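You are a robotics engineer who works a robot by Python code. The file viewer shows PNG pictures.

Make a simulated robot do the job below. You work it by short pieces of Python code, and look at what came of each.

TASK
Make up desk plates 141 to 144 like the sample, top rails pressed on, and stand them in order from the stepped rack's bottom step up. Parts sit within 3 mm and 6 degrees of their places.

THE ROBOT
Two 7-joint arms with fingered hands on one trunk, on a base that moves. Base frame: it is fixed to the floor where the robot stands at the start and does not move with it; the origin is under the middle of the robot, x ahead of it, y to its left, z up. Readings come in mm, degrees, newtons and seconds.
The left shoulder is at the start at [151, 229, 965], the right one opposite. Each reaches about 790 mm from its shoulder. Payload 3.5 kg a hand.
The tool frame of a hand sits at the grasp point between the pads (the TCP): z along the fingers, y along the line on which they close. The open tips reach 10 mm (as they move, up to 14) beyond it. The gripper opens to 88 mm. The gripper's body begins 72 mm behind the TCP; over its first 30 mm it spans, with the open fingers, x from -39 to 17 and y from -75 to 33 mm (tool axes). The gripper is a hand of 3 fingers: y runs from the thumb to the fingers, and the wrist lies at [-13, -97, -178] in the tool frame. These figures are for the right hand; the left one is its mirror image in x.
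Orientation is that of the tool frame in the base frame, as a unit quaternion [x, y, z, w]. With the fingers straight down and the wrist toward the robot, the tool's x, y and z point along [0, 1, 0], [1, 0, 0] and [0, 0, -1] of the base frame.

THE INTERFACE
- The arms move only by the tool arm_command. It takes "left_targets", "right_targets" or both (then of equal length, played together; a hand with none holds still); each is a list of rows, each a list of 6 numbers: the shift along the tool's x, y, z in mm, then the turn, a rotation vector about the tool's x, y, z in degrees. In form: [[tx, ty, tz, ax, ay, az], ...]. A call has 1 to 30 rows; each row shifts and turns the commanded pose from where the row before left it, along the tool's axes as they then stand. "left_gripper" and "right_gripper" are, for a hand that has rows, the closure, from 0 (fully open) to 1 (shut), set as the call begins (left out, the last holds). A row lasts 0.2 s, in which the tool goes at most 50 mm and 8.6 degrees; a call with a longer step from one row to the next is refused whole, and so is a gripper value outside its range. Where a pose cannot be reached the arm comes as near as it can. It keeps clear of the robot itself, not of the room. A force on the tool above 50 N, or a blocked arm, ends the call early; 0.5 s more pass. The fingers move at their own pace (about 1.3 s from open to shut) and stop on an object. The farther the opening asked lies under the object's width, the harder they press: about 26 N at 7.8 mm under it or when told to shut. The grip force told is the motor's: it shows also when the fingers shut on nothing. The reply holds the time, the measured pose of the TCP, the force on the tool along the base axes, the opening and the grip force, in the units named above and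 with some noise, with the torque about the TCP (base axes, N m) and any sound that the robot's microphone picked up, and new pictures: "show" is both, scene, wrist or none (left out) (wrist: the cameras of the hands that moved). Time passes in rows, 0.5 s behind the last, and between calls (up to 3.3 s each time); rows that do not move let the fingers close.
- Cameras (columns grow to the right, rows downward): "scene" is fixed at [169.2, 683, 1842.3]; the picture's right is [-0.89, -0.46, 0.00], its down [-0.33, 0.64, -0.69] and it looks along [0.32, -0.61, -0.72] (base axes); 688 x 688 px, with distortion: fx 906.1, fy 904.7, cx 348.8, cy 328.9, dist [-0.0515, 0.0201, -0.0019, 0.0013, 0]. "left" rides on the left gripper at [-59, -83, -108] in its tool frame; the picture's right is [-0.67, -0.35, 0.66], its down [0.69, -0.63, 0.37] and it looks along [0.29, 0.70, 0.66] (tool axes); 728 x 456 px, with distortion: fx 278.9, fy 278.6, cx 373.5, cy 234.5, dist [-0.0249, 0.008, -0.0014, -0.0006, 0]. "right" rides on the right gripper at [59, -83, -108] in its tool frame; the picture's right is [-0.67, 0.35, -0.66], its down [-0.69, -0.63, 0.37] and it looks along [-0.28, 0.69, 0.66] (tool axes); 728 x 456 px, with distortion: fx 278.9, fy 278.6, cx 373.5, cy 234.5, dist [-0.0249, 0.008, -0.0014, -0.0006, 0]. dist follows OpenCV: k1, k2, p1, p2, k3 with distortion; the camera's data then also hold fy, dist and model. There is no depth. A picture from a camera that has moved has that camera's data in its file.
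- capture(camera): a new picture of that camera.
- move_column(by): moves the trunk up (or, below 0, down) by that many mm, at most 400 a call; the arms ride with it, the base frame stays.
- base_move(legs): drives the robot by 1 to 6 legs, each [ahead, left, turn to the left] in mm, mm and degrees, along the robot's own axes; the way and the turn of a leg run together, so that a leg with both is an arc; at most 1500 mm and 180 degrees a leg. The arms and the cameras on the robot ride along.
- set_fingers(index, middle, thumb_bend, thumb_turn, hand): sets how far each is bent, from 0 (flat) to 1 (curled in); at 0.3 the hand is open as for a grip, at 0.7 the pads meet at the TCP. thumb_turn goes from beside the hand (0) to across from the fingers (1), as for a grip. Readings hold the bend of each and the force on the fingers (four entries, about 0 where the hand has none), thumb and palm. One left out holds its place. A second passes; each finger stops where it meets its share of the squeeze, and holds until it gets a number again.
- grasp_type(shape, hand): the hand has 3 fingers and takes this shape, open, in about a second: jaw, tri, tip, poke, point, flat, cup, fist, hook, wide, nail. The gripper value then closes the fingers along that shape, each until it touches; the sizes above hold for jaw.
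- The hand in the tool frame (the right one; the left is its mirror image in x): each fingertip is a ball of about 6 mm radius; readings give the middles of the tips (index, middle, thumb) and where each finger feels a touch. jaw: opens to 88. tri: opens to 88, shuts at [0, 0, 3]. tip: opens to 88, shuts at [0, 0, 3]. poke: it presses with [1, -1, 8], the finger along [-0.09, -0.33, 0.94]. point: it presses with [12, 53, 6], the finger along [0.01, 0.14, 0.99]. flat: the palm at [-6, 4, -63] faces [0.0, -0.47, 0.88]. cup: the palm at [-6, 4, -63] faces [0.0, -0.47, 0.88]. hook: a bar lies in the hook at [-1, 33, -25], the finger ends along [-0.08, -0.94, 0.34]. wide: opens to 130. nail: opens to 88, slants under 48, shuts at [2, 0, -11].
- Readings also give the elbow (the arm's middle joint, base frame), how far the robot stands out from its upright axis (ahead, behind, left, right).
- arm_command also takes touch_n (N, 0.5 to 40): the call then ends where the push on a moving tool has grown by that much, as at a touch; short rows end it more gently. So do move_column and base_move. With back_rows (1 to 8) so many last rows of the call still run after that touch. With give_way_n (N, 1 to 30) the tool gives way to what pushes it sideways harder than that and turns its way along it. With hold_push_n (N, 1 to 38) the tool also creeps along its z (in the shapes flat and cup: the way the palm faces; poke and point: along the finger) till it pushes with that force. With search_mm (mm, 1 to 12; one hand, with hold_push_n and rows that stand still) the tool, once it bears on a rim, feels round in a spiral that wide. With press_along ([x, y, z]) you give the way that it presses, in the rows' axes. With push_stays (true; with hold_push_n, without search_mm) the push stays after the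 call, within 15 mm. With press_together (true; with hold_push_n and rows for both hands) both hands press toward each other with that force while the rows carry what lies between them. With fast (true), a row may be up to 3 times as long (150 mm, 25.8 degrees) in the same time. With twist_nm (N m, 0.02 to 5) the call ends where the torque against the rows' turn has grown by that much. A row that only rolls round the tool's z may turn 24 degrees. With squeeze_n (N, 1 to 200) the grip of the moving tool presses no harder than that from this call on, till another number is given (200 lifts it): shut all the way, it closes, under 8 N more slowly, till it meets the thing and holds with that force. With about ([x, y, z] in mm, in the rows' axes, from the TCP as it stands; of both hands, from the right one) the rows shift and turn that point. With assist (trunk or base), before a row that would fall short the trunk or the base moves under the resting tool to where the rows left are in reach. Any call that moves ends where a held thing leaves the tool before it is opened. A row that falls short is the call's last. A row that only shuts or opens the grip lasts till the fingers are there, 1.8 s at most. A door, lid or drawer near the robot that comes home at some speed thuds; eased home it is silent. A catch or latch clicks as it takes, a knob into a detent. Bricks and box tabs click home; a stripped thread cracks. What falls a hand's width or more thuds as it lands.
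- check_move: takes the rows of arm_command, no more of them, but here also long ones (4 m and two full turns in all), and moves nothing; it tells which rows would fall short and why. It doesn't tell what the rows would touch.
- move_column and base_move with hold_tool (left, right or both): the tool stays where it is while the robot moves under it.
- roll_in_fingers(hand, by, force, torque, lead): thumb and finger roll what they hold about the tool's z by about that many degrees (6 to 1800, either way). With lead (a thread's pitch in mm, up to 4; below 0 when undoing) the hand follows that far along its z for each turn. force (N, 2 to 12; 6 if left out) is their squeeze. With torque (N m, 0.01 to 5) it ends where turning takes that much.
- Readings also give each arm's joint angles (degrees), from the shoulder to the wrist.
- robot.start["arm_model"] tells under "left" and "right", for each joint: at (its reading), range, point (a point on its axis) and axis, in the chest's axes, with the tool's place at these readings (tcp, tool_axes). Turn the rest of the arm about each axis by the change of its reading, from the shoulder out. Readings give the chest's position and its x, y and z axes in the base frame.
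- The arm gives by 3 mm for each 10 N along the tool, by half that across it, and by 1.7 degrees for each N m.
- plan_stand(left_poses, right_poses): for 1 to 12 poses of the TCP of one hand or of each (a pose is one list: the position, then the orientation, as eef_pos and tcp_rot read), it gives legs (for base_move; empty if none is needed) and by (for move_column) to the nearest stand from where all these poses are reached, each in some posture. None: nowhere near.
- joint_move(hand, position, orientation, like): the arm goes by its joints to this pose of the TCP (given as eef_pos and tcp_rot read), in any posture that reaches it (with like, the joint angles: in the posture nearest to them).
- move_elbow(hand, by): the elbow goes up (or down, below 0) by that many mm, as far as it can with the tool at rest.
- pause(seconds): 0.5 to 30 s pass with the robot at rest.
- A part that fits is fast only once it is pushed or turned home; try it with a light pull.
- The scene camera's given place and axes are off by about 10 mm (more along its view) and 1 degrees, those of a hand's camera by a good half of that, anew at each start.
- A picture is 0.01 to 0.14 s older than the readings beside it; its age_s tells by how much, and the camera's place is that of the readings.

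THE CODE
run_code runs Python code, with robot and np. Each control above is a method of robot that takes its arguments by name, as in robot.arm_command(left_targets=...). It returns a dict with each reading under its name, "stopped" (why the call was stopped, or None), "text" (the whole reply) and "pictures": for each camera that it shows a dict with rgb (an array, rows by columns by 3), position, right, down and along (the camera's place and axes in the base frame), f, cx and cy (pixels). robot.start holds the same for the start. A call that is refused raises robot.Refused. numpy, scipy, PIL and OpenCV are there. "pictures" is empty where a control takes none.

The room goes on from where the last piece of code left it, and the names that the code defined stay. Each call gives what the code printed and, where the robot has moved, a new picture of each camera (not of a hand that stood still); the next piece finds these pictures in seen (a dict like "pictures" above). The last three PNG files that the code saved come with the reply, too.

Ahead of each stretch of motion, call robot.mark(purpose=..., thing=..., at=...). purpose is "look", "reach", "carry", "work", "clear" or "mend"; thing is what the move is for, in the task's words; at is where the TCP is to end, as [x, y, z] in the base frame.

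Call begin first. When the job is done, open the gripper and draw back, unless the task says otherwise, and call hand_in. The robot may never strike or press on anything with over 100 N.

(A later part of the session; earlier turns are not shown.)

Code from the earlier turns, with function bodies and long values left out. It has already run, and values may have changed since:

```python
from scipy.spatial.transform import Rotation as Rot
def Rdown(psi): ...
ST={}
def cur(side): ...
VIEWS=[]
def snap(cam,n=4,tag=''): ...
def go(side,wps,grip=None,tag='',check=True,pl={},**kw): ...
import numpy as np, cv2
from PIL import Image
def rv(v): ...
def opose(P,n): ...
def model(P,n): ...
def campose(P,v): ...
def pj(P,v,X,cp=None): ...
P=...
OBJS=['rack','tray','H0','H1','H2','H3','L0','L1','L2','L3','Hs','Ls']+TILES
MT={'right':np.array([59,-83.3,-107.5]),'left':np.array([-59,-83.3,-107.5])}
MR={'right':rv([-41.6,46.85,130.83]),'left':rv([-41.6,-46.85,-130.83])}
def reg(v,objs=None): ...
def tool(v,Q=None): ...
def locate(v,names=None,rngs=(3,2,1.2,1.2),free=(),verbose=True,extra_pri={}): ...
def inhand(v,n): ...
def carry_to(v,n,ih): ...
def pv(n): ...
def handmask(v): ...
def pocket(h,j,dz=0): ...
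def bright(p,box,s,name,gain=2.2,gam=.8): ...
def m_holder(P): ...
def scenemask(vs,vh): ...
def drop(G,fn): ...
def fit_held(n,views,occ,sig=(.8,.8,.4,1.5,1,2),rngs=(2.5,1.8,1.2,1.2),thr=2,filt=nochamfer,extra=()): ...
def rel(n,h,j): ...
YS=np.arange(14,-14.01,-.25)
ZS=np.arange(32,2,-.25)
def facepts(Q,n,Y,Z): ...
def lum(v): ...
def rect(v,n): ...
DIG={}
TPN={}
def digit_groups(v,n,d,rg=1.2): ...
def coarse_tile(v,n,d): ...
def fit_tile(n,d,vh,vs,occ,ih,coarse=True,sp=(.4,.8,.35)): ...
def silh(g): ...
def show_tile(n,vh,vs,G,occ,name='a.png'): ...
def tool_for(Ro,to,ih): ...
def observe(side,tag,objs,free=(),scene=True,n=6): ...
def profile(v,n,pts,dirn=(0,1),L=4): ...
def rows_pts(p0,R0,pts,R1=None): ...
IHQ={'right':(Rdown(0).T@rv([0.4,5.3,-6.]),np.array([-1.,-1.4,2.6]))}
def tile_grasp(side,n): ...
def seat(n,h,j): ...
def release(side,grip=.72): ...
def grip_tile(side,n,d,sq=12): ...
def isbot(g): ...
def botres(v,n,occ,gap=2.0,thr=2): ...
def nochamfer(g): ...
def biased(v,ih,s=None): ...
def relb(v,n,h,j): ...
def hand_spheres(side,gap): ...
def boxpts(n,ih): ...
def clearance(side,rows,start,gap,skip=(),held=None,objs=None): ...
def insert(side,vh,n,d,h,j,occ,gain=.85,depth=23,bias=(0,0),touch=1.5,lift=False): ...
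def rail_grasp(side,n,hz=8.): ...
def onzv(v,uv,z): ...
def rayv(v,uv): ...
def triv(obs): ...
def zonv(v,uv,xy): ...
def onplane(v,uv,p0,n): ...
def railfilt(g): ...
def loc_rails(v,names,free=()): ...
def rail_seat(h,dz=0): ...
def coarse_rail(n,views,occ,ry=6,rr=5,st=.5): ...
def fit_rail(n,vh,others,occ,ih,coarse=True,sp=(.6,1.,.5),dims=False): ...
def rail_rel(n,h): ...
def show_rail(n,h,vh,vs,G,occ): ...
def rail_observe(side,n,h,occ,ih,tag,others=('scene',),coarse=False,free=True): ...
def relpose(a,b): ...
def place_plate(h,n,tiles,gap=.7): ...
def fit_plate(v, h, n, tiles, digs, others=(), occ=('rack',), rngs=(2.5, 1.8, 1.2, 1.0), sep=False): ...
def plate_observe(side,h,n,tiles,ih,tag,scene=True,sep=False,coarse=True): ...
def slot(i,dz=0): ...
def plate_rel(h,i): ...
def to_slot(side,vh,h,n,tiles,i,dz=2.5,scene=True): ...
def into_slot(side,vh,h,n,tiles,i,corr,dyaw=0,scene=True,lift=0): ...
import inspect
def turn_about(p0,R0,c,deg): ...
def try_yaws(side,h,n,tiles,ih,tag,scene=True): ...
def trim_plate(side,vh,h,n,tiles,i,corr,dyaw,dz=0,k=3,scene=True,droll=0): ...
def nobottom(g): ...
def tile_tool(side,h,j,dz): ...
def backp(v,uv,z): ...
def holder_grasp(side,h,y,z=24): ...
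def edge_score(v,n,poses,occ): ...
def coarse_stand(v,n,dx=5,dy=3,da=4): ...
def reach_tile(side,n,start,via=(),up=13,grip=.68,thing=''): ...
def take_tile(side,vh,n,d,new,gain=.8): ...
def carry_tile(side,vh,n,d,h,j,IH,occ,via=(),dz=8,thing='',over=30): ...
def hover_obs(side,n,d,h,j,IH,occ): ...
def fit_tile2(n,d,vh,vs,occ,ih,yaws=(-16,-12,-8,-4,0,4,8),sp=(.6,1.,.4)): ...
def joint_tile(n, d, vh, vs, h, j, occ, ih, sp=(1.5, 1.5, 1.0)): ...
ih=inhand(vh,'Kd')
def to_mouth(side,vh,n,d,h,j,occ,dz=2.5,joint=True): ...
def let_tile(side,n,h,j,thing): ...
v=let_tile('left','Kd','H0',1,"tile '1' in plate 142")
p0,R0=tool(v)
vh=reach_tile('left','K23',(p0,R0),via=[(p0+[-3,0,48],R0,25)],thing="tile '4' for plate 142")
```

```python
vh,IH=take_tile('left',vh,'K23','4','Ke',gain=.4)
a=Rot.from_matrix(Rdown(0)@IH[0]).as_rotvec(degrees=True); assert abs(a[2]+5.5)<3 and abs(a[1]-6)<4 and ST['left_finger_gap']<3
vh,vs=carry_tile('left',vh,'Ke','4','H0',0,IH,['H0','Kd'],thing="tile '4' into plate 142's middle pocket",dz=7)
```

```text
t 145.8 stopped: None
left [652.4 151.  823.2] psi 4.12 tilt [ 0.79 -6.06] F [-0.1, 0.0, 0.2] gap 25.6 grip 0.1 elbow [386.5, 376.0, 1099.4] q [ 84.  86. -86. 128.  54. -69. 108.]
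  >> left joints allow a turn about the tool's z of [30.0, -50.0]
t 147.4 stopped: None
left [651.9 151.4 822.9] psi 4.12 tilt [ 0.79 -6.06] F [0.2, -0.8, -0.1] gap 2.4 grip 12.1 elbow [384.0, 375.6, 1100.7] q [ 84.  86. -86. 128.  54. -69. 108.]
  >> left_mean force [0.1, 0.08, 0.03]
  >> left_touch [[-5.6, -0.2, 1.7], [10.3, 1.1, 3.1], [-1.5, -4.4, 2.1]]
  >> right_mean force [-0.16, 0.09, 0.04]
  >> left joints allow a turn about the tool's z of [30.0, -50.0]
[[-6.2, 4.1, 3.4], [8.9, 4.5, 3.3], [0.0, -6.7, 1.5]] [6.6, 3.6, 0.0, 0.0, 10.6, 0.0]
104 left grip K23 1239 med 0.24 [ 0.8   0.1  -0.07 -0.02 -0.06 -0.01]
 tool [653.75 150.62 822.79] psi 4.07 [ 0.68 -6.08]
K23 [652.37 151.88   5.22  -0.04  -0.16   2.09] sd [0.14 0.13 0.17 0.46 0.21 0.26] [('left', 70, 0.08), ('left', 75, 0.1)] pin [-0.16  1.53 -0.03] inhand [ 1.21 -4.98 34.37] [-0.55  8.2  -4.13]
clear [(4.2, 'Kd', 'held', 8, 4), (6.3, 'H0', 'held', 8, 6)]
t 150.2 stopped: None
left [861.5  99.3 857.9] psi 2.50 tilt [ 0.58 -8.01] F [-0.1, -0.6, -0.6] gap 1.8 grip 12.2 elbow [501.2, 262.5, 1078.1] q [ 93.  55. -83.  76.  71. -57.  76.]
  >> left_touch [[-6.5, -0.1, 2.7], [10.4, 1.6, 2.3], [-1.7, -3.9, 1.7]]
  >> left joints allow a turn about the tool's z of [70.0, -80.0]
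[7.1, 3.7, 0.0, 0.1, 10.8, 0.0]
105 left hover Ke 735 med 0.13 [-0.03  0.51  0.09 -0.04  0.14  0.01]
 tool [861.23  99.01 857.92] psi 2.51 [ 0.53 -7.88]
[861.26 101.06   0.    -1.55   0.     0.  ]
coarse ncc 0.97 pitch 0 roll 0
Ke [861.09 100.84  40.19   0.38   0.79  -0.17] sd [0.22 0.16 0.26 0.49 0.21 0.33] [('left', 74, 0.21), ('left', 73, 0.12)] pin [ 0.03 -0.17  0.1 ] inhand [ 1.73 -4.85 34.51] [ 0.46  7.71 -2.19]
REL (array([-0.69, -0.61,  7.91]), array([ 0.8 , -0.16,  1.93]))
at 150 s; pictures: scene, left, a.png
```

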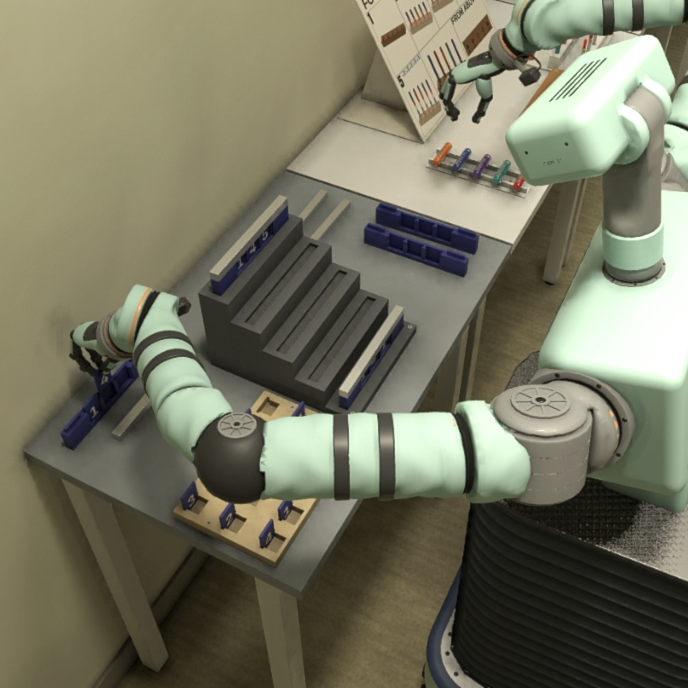

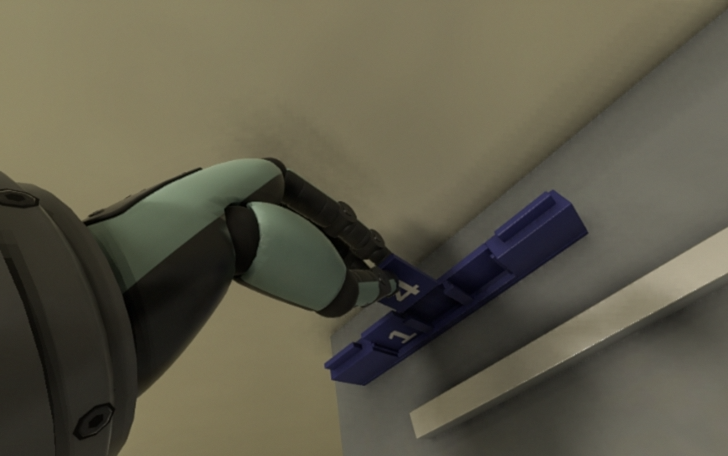

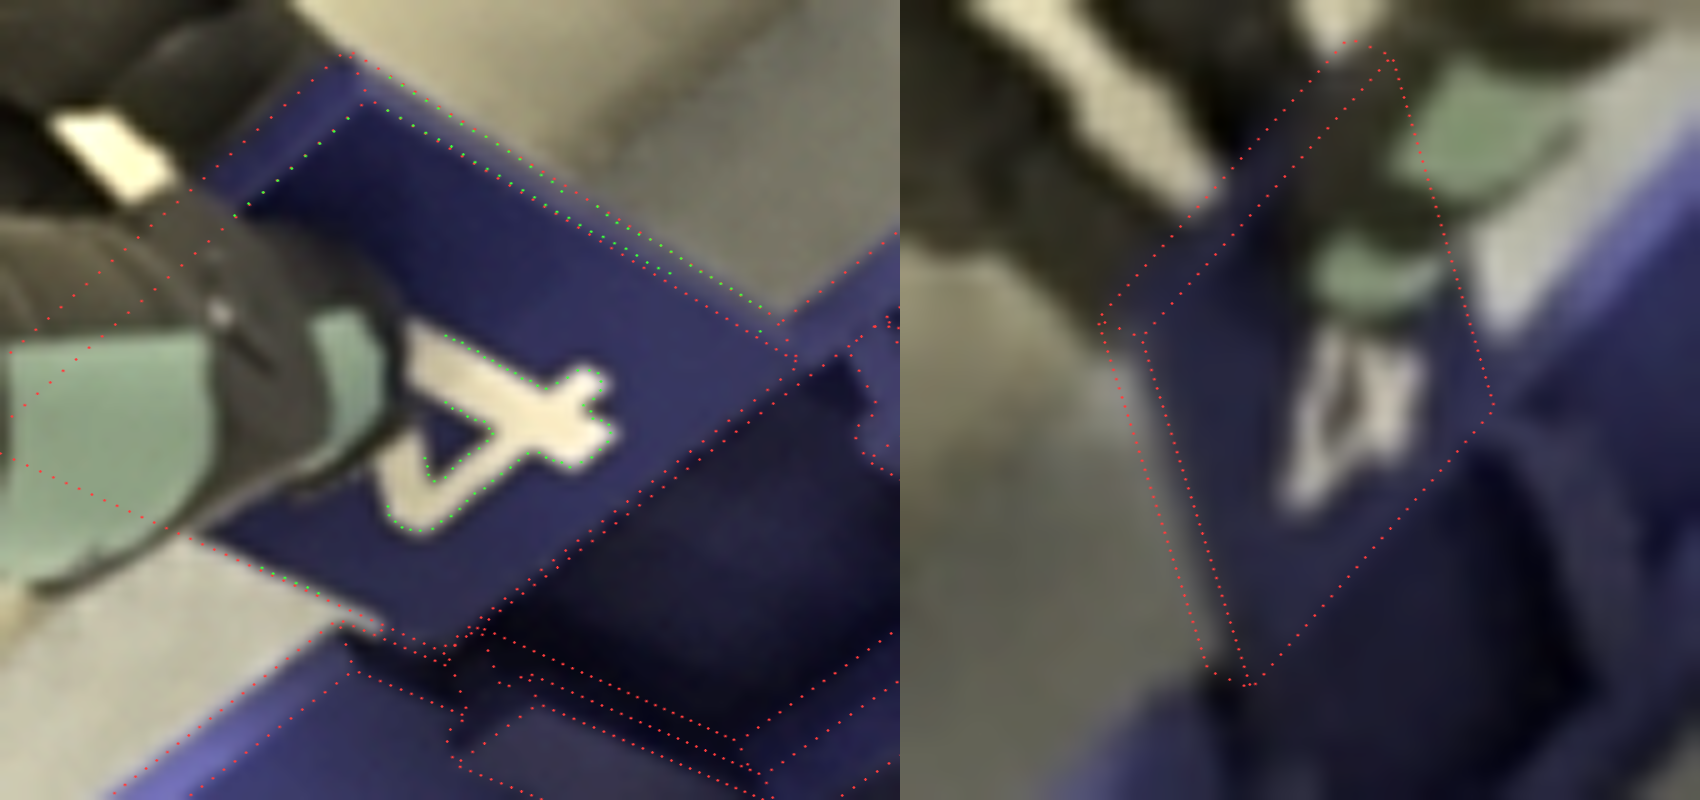

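```python
vh,vs=to_mouth('left',vh,'Ke','4','H0',0,['H0','Kd'])
```

```text
t 151.3 stopped: None
left [862.5 101.1 851.6] psi 0.78 tilt [-0.59 -7.95] F [0.3, -0.5, -0.1] gap 1.6 grip 11.9 elbow [499.4, 267.3, 1076.0] q [ 92.  56. -82.  75.  72. -54.  72.]
  >> left_touch [[-5.8, 0.0, 2.9], [10.5, 1.4, 1.8], [-0.9, -4.0, 1.8]]
  >> left joints allow a turn about the tool's z of [70.0, -80.0]
107 left mouth Ke 731 med 0.14 [ 0.53 -0.37  0.81 -0.08  0.1  -0.04]
 tool [862.72 100.41 852.34] psi 0.78 [-0.66 -7.86]
[861.28 101.14   0.    -1.54   0.     0.  ] arm err [ 0.71  0.38 -0.19]
Ke [862.51 101.58  34.49  -1.94  -0.29   0.16] sd [0.22 0.15 0.26 0.4  0.2  0.28] [('left', 100, 0.2), ('left', 73, 0.11)] pin [-0.02  0.08  0.1 ] inhand [ 1.64 -4.96 34.59] [ 0.3   8.03 -2.65]
REL (array([0.69, 0.11, 2.21]), array([-0.29,  0.16, -0.41]))
scene off [0. 0. 0.] [(215, 0.14), (99, 0.22), (73, 0.13), (5, 0.37), (42, 0.2)] pin [-0.48 -0.83 -1.16] sd [0.17 0.12 0.22 0.4  0.21 0.27]
JOINT REL [ 0.39 -0.08  2.5 ] [-0.37 -0.04 -0.99]
at 151 s; pictures: scene, left, a.png
```

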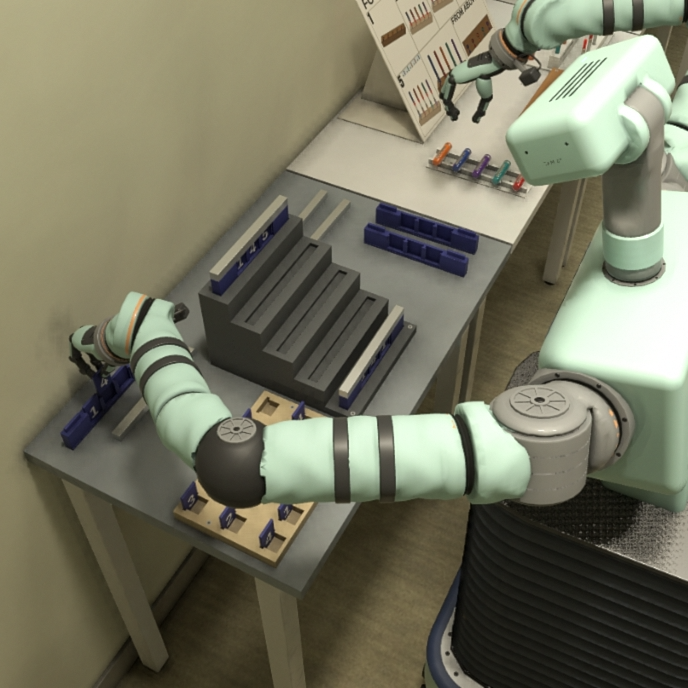

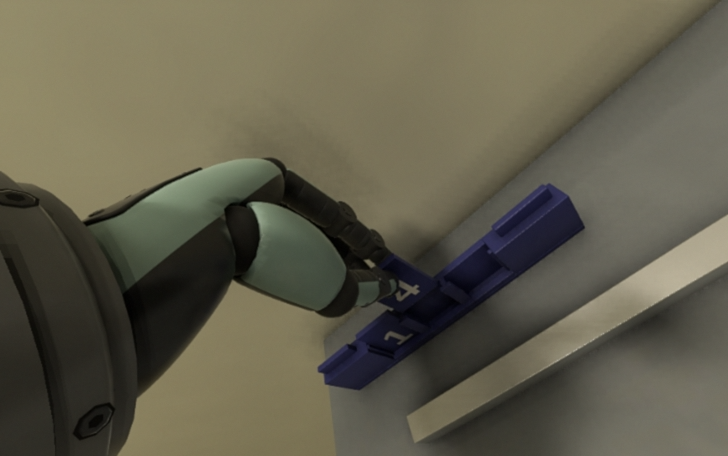

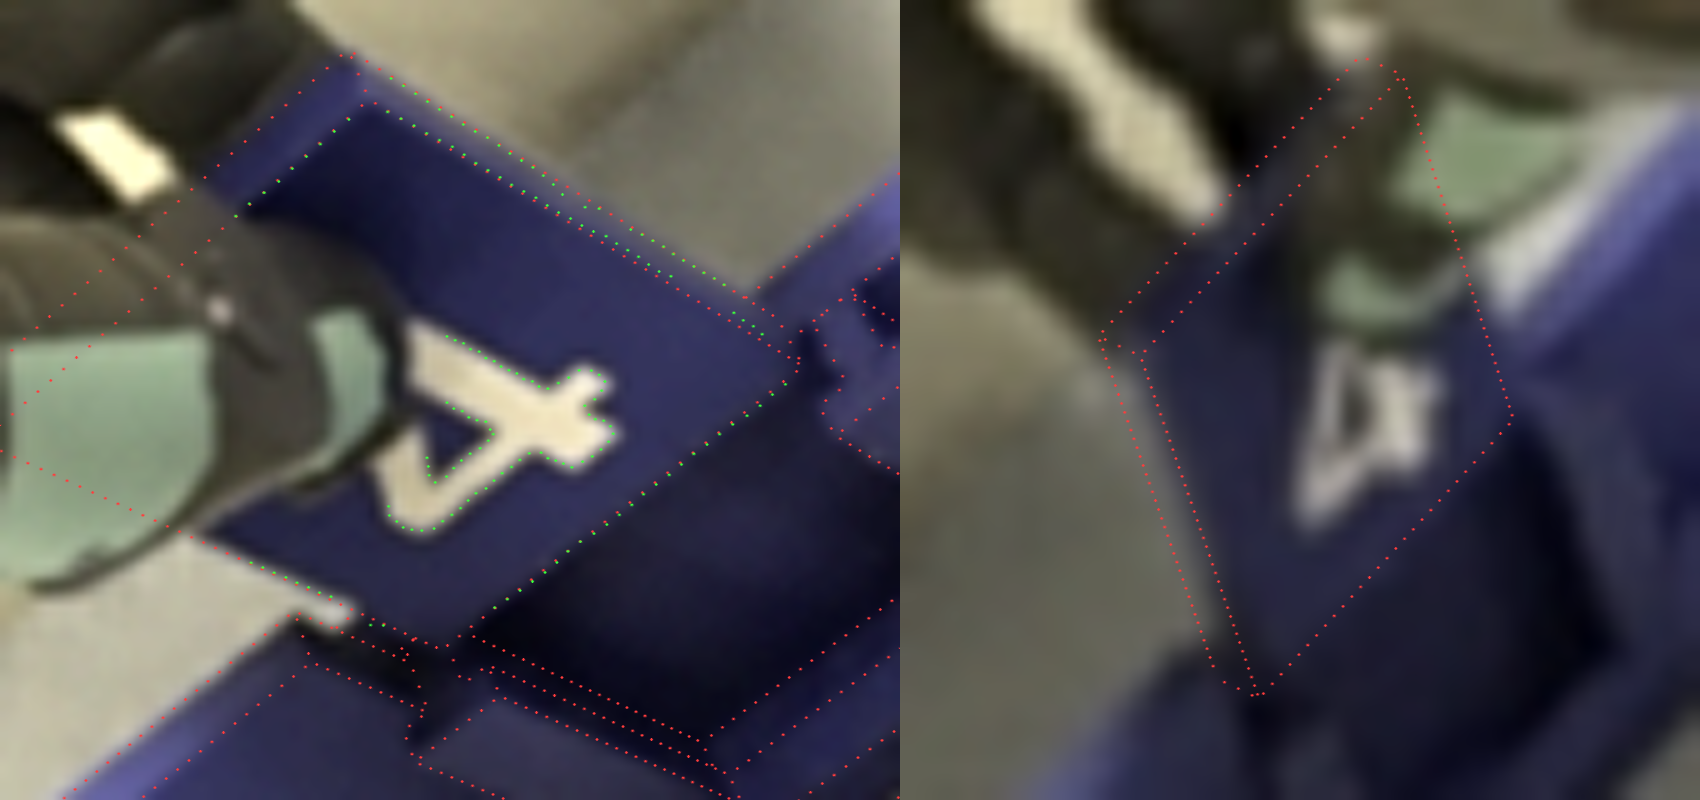

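```python
r,vh=insert('left',vh,'Ke','4','H0',0,['H0','Kd'],gain=.6,depth=22)
```

```text
t 154.2 stopped: None
left [861.3 101.4 828. ] psi 0.79 tilt [-0.76 -7.95] F [0.3, 0.3, 0.8] gap 1.5 grip 12.2 elbow [502.0, 263.7, 1062.6] q [ 90.  54. -82.  74.  68. -52.  73.]
  >> left_touch [[-4.8, 0.2, 3.6], [8.5, 0.9, 2.0], [-1.8, -4.1, 2.0]]
  >> left joints allow a turn about the tool's z of [20.0, -80.0]
109 left in Ke 851 med 0.17 [ 1.52 -0.15  0.22  0.05  0.21 -0.16]
 tool [861.88 100.09 827.64] psi 0.60 [-0.72 -7.69]
[861.21 100.81   0.    -1.72   0.     0.  ]
Ke [861.92 101.25   9.71  -1.26  -0.17  -1.03] sd [0.24 0.18 0.28 0.74 0.27 0.38] [('left', 30, 0.15), ('left', 75, 0.12)] pin [-0.06 -0.45  0.03] inhand [ 1.65 -4.63 34.72] [ 0.49  6.67 -1.79]
REL (array([  0.16,   0.11, -22.56]), array([-0.16, -1.03,  0.46]))
at 154 s; pictures: scene, left, a.png
```

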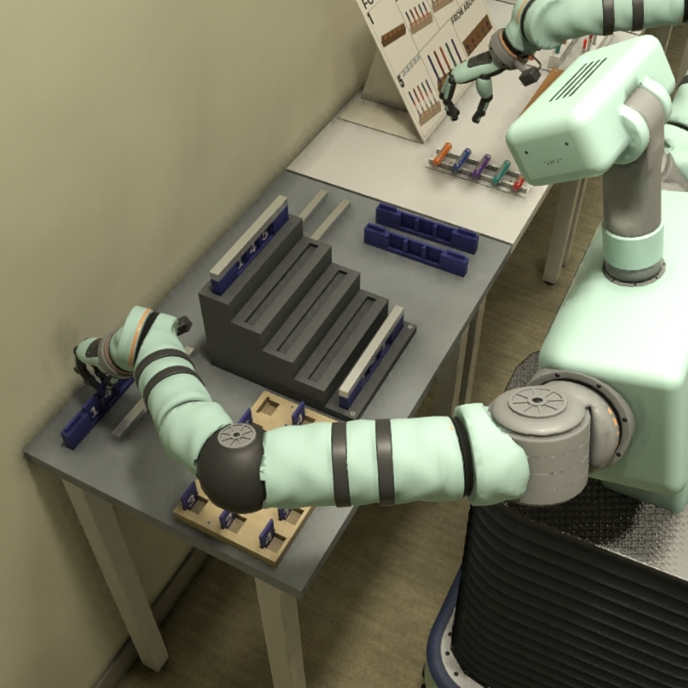

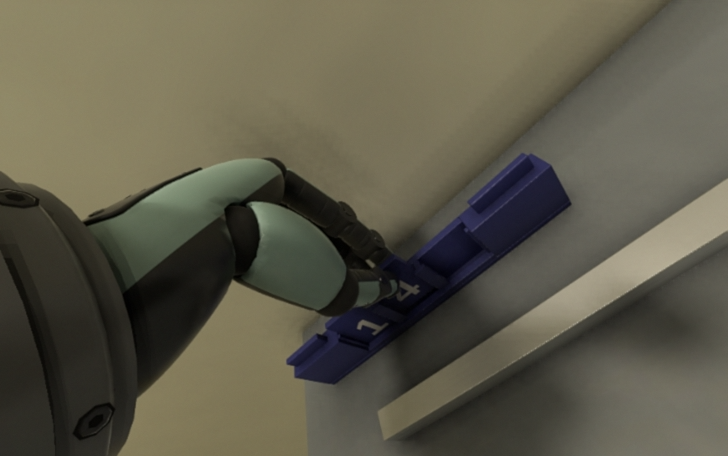

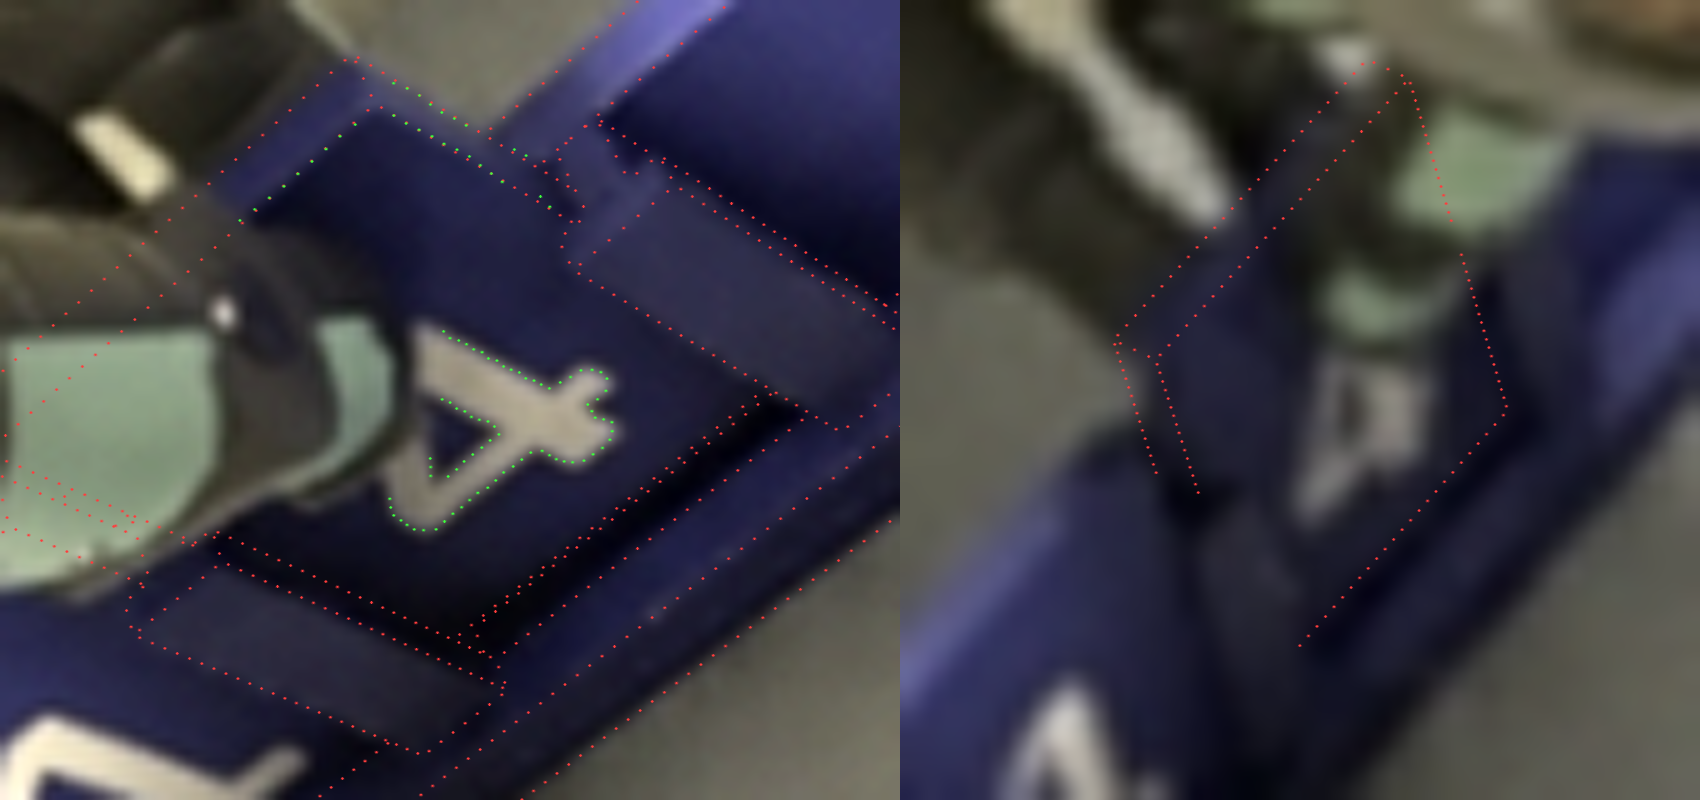

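```python
IHQ['left']=(Rdown(0).T@rv([0,6.3,-3]),np.array([1.5,-1.6,2.6]))
v=let_tile('left','Ke','H0',0,"tile '4' in plate 142")
p0,R0=tool(v)
vh=reach_tile('left','K14',(p0,R0),via=[(p0+[-3,0,50],R0,25)],thing="tile '2' for plate 142")
for dz in(0,-10,-23):
    p,R=tile_tool('left','H0',-1,dz); o=clearance('left',[[0]*6],(p,R),26,skip=['H0','Kd','Ke']); print(dz,o[:2])
```

```text
t 155.8 stopped: None
left [861.2 101.4 828. ] psi 0.79 tilt [-0.76 -7.95] F [0.3, -0.2, -0.8] gap 26.7 grip 0.1 elbow [502.0, 263.7, 1062.6] q [ 90.  54. -82.  74.  68. -52.  73.]
  >> left_mean force [-0.18, 0.1, -0.06]
  >> right_mean force [0.02, 0.11, -0.05]
  >> left joints allow a turn about the tool's z of [20.0, -80.0]
111 left released Ke 823 med 0.15 [ 1.26 -0.07 -0.01  0.04  0.07 -0.16]
 tool [861.76 100.15 827.65] psi 0.59 [-0.73 -7.83]
[861.32 100.89   0.    -1.71   0.     0.  ]
clear [(11.7, 'K14', 'hand', 10, 10)]
t 158.7 stopped: None
left [595.  199.9 836. ] psi 1.46 tilt [ 0.24 -6.48] F [0.3, -0.1, 0.9] gap 28.1 grip 0.1 elbow [304.9, 402.4, 1135.4] q [ 75. 103. -83. 138.  47. -57. 101.]
  >> left joints allow a turn about the tool's z of [20.0, -50.0]
112 left pre K14 1284 med 0.15 [ 0.21 -0.49  0.31 -0.11  0.04 -0.06]
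 tool [595.08 198.95 835.79] psi 1.36 [ 0.11 -6.47]
K14 [593.4  199.58   5.    -1.32   0.    -0.  ] err [ 0.34  0.83 12.12]
clear [(11.9, 'rack', 'hand', 0, 33)]
0 [(11.9, 'rack', 'hand', 0, 33), (21.3, 'Ls', 'hand', 0, 34)]
clear [(9.9, 'rack', 'hand', 0, 33)]
-10 [(9.9, 'rack', 'hand', 0, 33), (21.2, 'Hs', 'hand', 0, 34)]
clear [(9.8, 'rack', 'hand', 0, 33)]
-23 [(9.8, 'rack', 'hand', 0, 33), (21.2, 'Hs', 'hand', 0, 34)]
at 159 s; pictures: scene, left, b.png, a.png
```

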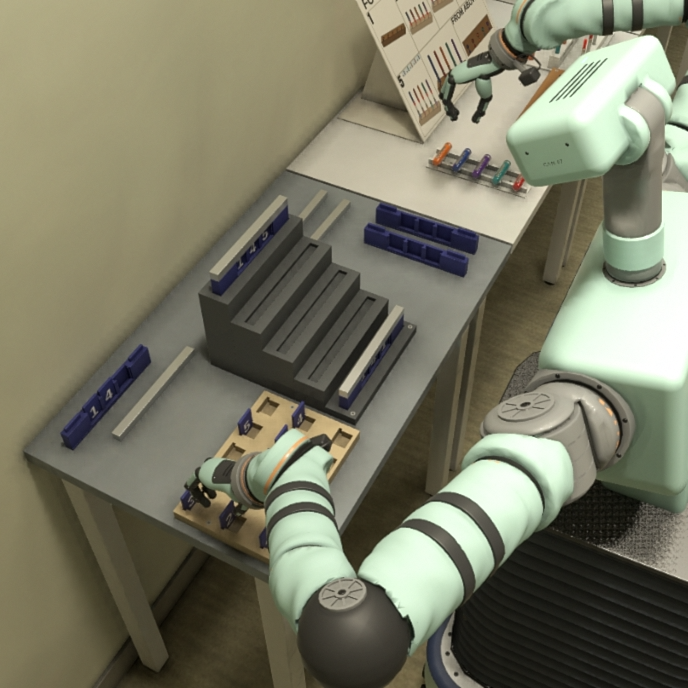

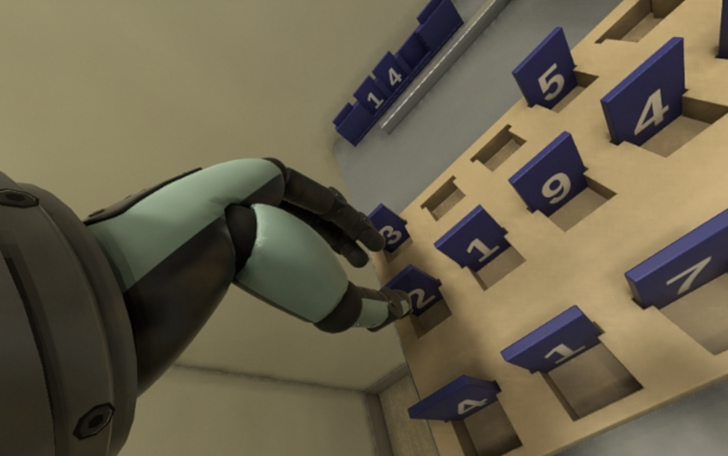

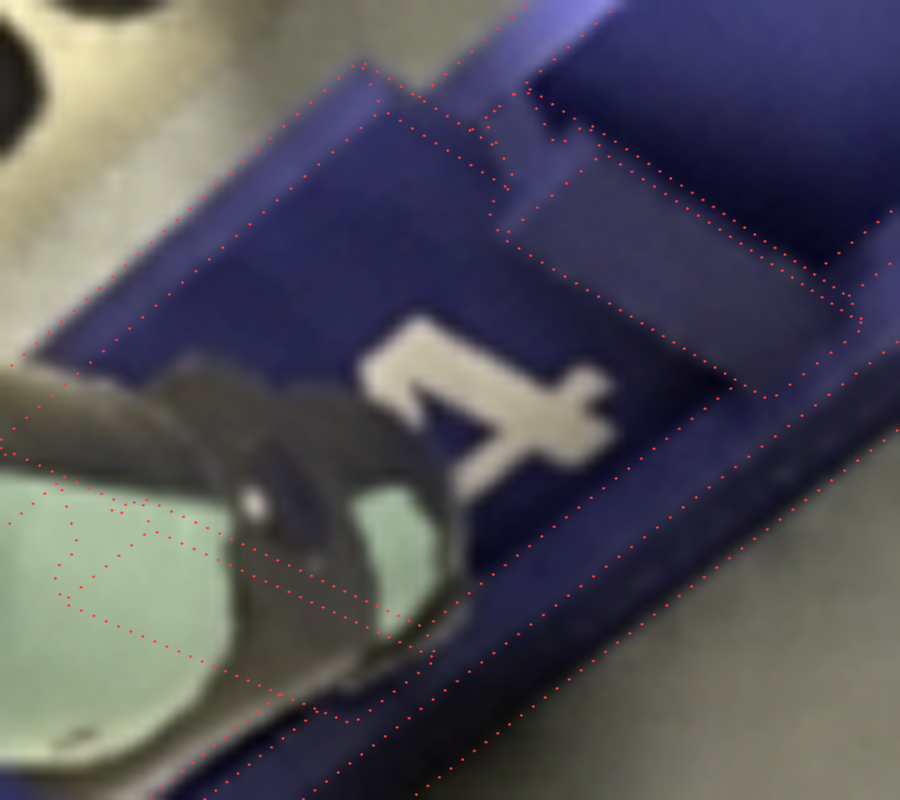

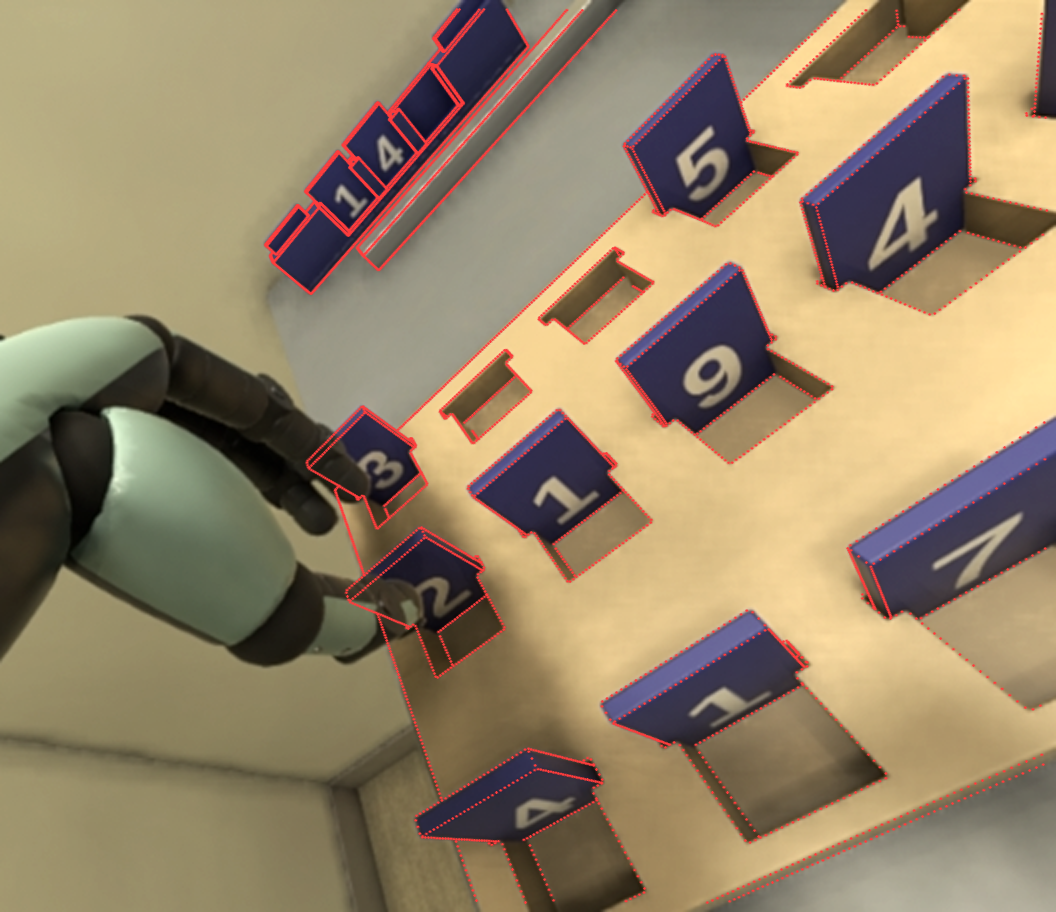

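```python
print(list(DIG),list(TPN),[(k,DIG[k].shape) for k in DIG],YS.shape,ZS.shape,YS[[0,-1]],ZS[[0,-1]])
Image.fromarray(np.hstack([np.clip((TPN[k]-TPN[k].min())/np.ptp(TPN[k])*255,0,255).astype(np.uint8) for k in TPN])).resize((300*len(TPN),400)).save('a.png')
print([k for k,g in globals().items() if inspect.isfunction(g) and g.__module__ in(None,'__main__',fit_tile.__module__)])
```

```text
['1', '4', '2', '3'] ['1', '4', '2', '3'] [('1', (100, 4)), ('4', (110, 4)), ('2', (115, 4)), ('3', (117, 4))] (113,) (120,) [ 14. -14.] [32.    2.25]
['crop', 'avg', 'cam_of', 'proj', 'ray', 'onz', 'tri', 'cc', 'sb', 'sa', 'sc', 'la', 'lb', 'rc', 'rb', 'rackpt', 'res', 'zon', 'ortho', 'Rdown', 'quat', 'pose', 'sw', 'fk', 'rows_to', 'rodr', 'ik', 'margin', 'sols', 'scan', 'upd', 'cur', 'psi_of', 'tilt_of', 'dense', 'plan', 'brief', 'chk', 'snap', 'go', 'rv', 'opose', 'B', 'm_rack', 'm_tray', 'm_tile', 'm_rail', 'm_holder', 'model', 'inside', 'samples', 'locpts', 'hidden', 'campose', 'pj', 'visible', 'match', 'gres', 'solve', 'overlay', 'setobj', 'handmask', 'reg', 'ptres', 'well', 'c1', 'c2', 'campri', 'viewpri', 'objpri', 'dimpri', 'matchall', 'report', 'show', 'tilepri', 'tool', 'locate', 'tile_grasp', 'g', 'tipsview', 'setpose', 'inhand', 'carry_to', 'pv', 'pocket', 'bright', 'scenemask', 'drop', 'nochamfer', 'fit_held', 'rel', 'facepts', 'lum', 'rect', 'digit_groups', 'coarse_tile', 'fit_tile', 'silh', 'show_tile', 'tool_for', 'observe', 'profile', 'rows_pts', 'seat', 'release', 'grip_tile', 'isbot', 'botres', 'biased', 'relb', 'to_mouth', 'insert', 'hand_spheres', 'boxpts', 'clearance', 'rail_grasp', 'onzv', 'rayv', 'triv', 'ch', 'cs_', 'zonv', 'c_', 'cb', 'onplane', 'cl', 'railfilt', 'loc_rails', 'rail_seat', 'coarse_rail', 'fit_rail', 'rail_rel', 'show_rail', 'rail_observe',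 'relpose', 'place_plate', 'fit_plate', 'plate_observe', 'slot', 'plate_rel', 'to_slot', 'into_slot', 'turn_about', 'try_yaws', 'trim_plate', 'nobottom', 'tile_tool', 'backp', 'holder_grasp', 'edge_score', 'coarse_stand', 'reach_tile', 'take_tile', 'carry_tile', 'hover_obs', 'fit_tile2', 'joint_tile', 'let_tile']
at 159 s; pictures: a.png
```

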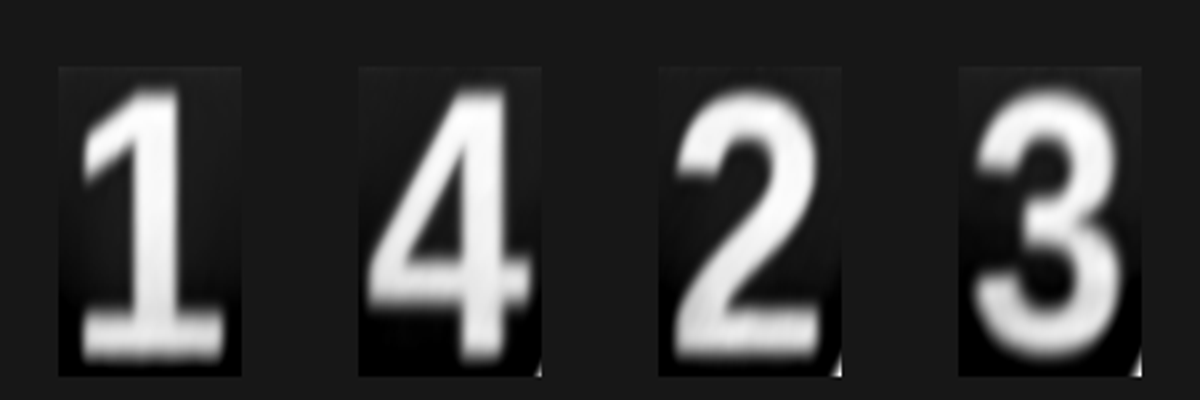

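```python
vh,IH=take_tile('left',vh,'K14','2','Kf',gain=.4)
a=Rot.from_matrix(Rdown(0)@IH[0]).as_rotvec(degrees=True); assert abs(a[2]+3)<3.5 and abs(a[1]-6)<4 and ST['left_finger_gap']<3
vh,vs=carry_tile('left',vh,'Kf','2','H0',-1,IH,['H0','Kd','Ke'],via=[([790,115,897],tool(vh)[1],45)],thing="tile '2' into plate 142's third pocket",dz=11,over=26)
```

```text
t 159.4 stopped: None
left [593.9 198.9 824.5] psi 1.46 tilt [ 0.24 -6.32] F [-0.3, 0.1, 1.0] gap 28.1 grip 0.2 elbow [308.4, 402.9, 1127.9] q [ 73. 101. -83. 137.  44. -57. 103.]
  >> left joints allow a turn about the tool's z of [20.0, -50.0]
t 161.3 stopped: None
left [593.9 198.8 824.7] psi 1.46 tilt [ 0.24 -6.32] F [0.3, -0.1, 0.2] gap 0.0 grip 12.5 elbow [308.4, 402.9, 1127.9] q [ 73. 101. -83. 137.  44. -57. 103.]
  >> left_mean force [0.07, 0.12, 0.37]
  >> left_touch [[-5.0, 0.3, 2.6], [8.6, 0.8, 2.5], [0.1, -3.9, 3.4]]
  >> right_mean force [0.08, 0.24, 0.02]
  >> left joints allow a turn about the tool's z of [20.0, -50.0]
[[-5.6, 2.7, 4.3], [10.0, 5.3, 2.6], [-0.7, -8.4, 2.3]] [6.9, 3.4, 0.0, 0.0, 10.1, 0.1]
113 left grip K14 1305 med 0.16 [ 0.79  0.66 -0.05 -0.05 -0.02 -0.1 ]
 tool [594.6  198.26 824.38] psi 1.35 [ 0.12 -6.42]
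K14 [593.65 199.42   5.1   -1.99  -0.26   0.74] sd [0.14 0.13 0.17 0.44 0.22 0.25] [('left', 69, 0.1), ('left', 69, 0.17)] pin [-0.04  0.69 -0.02] inhand [ 1.2  -4.98 36.07] [-0.39  7.17 -3.32]
clear [(4.2, 'Ke', 'held', 10, 4), (9.8, 'H0', 'held', 10, 0)]
t 164.5 stopped: None
left [862.6  67.2 863.1] psi 1.71 tilt [ 0.18 -6.73] F [-0.4, 1.5, -0.4] gap 0.0 grip 12.3 elbow [514.5, 245.1, 1080.6] q [ 95.  52. -82.  74.  73. -61.  77.]
  >> left_touch [[-6.0, -1.2, 3.0], [10.1, 0.8, 2.9], [0.5, -4.0, 3.0]]
  >> left joints allow a turn about the tool's z of [70.0, -70.0]
[7.4, 4.1, 0.0, 0.1, 11.6, 0.0]
114 left hover Kf 747 med 0.15 [-0.17  0.11  0.14 -0.2   0.13 -0.2 ]
 tool [862.19  66.31 862.14] psi 1.57 [ 0.03 -6.64]
[861.25 100.76   0.    -1.58   0.     0.  ]
coarse ncc 0.96 pitch 1 roll 2
Kf [861.05  68.27  42.83  -5.87   0.43   0.83] sd [0.19 0.15 0.26 0.3  0.21 0.23] [('left', 113, 0.15), ('left', 72, 0.14)] pin [ 0.39 -0.18  0.01] inhand [ 2.09 -5.29 36.06] [ 0.2   7.45 -7.45]
REL (array([ 0.18,  1.11, 10.56]), array([ 0.46,  0.82, -4.3 ]))
at 165 s; pictures: scene, left, a.png
```

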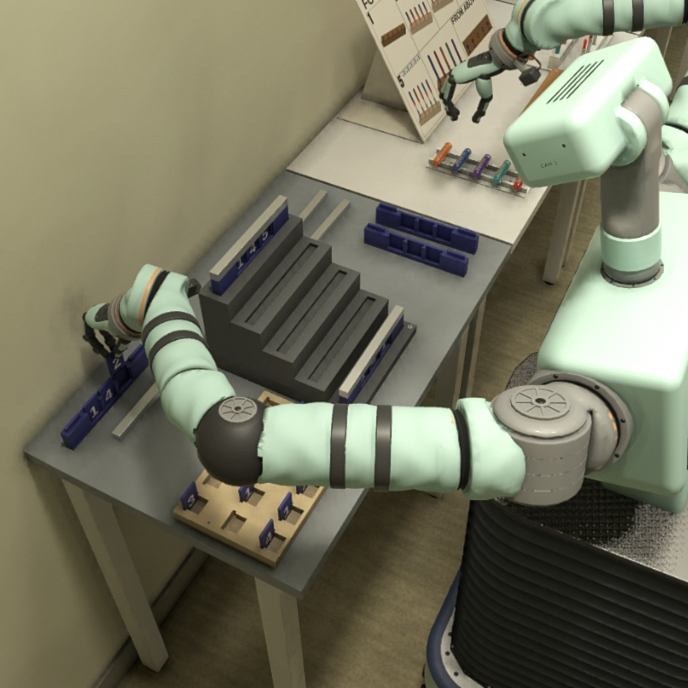

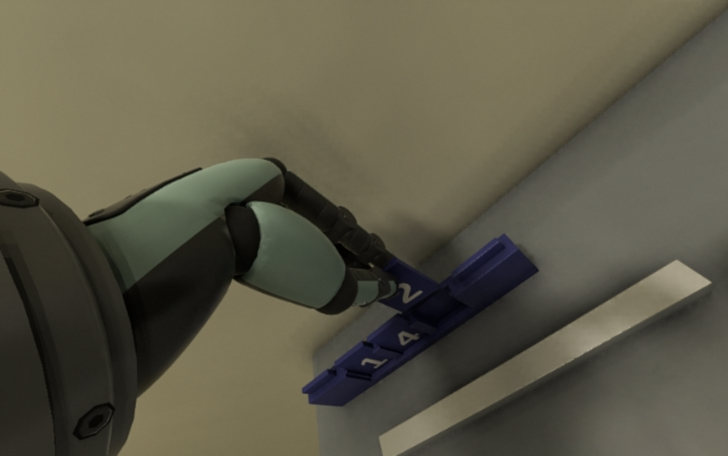

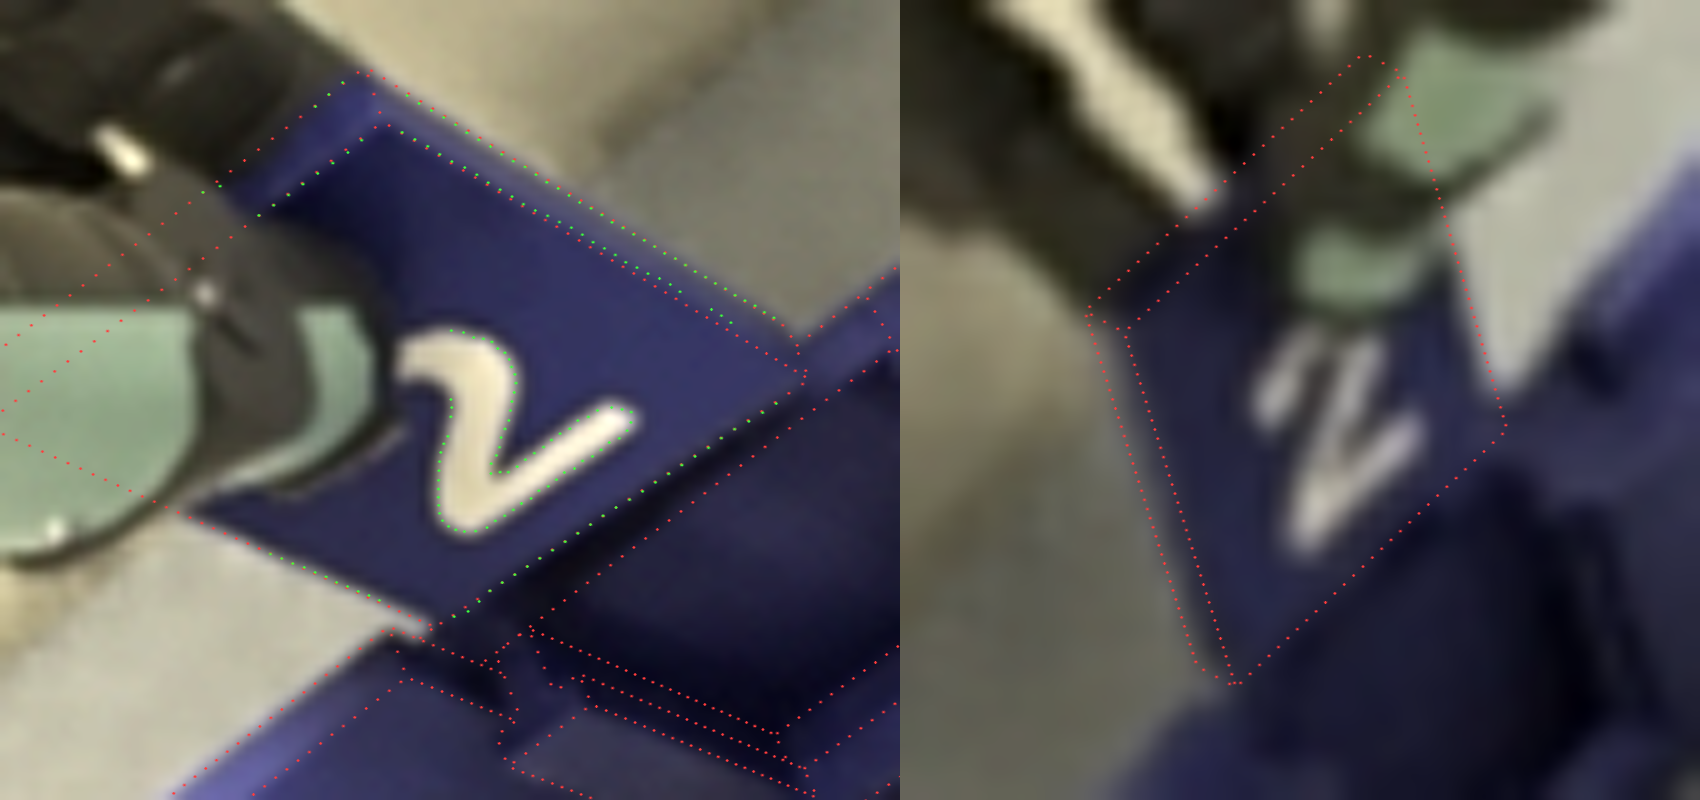

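```python
def camview(vs,vh,s=12,half=28):
    p,R=tool(vh); c=p+R@MT[vh['cam']]; Rc=R@MR[vh['cam']]; uv=pj(P,vs,c[None])[0]; x0,y0=(uv-half).astype(int)
    im=cv2.resize(np.clip(vs['rgb'][y0:y0+2*half,x0:x0+2*half]*1.7,0,255).astype(np.uint8),None,fx=s,fy=s,interpolation=cv2.INTER_CUBIC)
    I=lambda u:(int((u[0]-x0+.5)*s),int((u[1]-y0+.5)*s)); k=vs['f']/np.linalg.norm(c-campose(P,vs)[1])
    cv2.circle(im,I(uv),int(24*k*s),(255,0,0),1); 
    for i,col in enumerate([(255,0,0),(0,255,0),(0,100,255)]): cv2.line(im,I(uv),I(pj(P,vs,(c+20*Rc[:,i])[None])[0]),col,1)
    return im
prs=[(VIEWS[i],VIEWS[i-1]) for i in (89,97,101,106)]+[(vs,vh),(VIEWS[75],VIEWS[74])]
ims=[camview(a,b,s=10) for a,b in prs]
Image.fromarray(np.vstack([np.hstack(ims[:3]),np.hstack(ims[3:])])).save('a.png')
ih=inhand(vh,'Kf')
for dz in(2.5,-10,-22):
    pk,Rh=pocket('H0',-1,dz); pt,Rt=tool_for(Rh,pk,biased(vh,ih)); o=clearance('left',[[0]*6],(pt,Rt),4,skip=['H0','Kd','Ke']); print(pt+Rt@MT['left'],opose(P,'rack')[0].T@(pt+Rt@MT['left']-opose(P,'rack')[1]))
print(model(P,'rack')[0][:8].round(1))
```

```text
clear [(6.8, 'rack', 'hand', 0, 33)]
[771.49  -1.76 950.66] [253.61 131.33 167.78]
clear [(3.9, 'rack', 'hand', 0, 33)]
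[771.49  -1.76 938.16] [253.61 131.33 155.28]
clear [(3.9, 'rack', 'hand', 0, 33)]
[771.49  -1.76 926.16] [253.61 131.33 143.28]
[[   0.  -103.9    0.    50.   103.9   15.1]
 [  50.  -103.9    0.    99.9  103.9   50.1]
 [  99.9 -103.9    0.   149.9  103.9   85.2]
 [ 149.9 -103.9    0.   199.8  103.9  120.2]
 [ 199.8 -103.9    0.   249.3  103.9  155.2]
 [  17.   -94.6    8.8   32.6   94.6   16.1]
 [  67.   -94.6   43.8   82.5   94.6   51.1]
 [ 117.   -94.6   78.8  132.5   94.6   86.2]]
at 165 s; pictures: a.png
```

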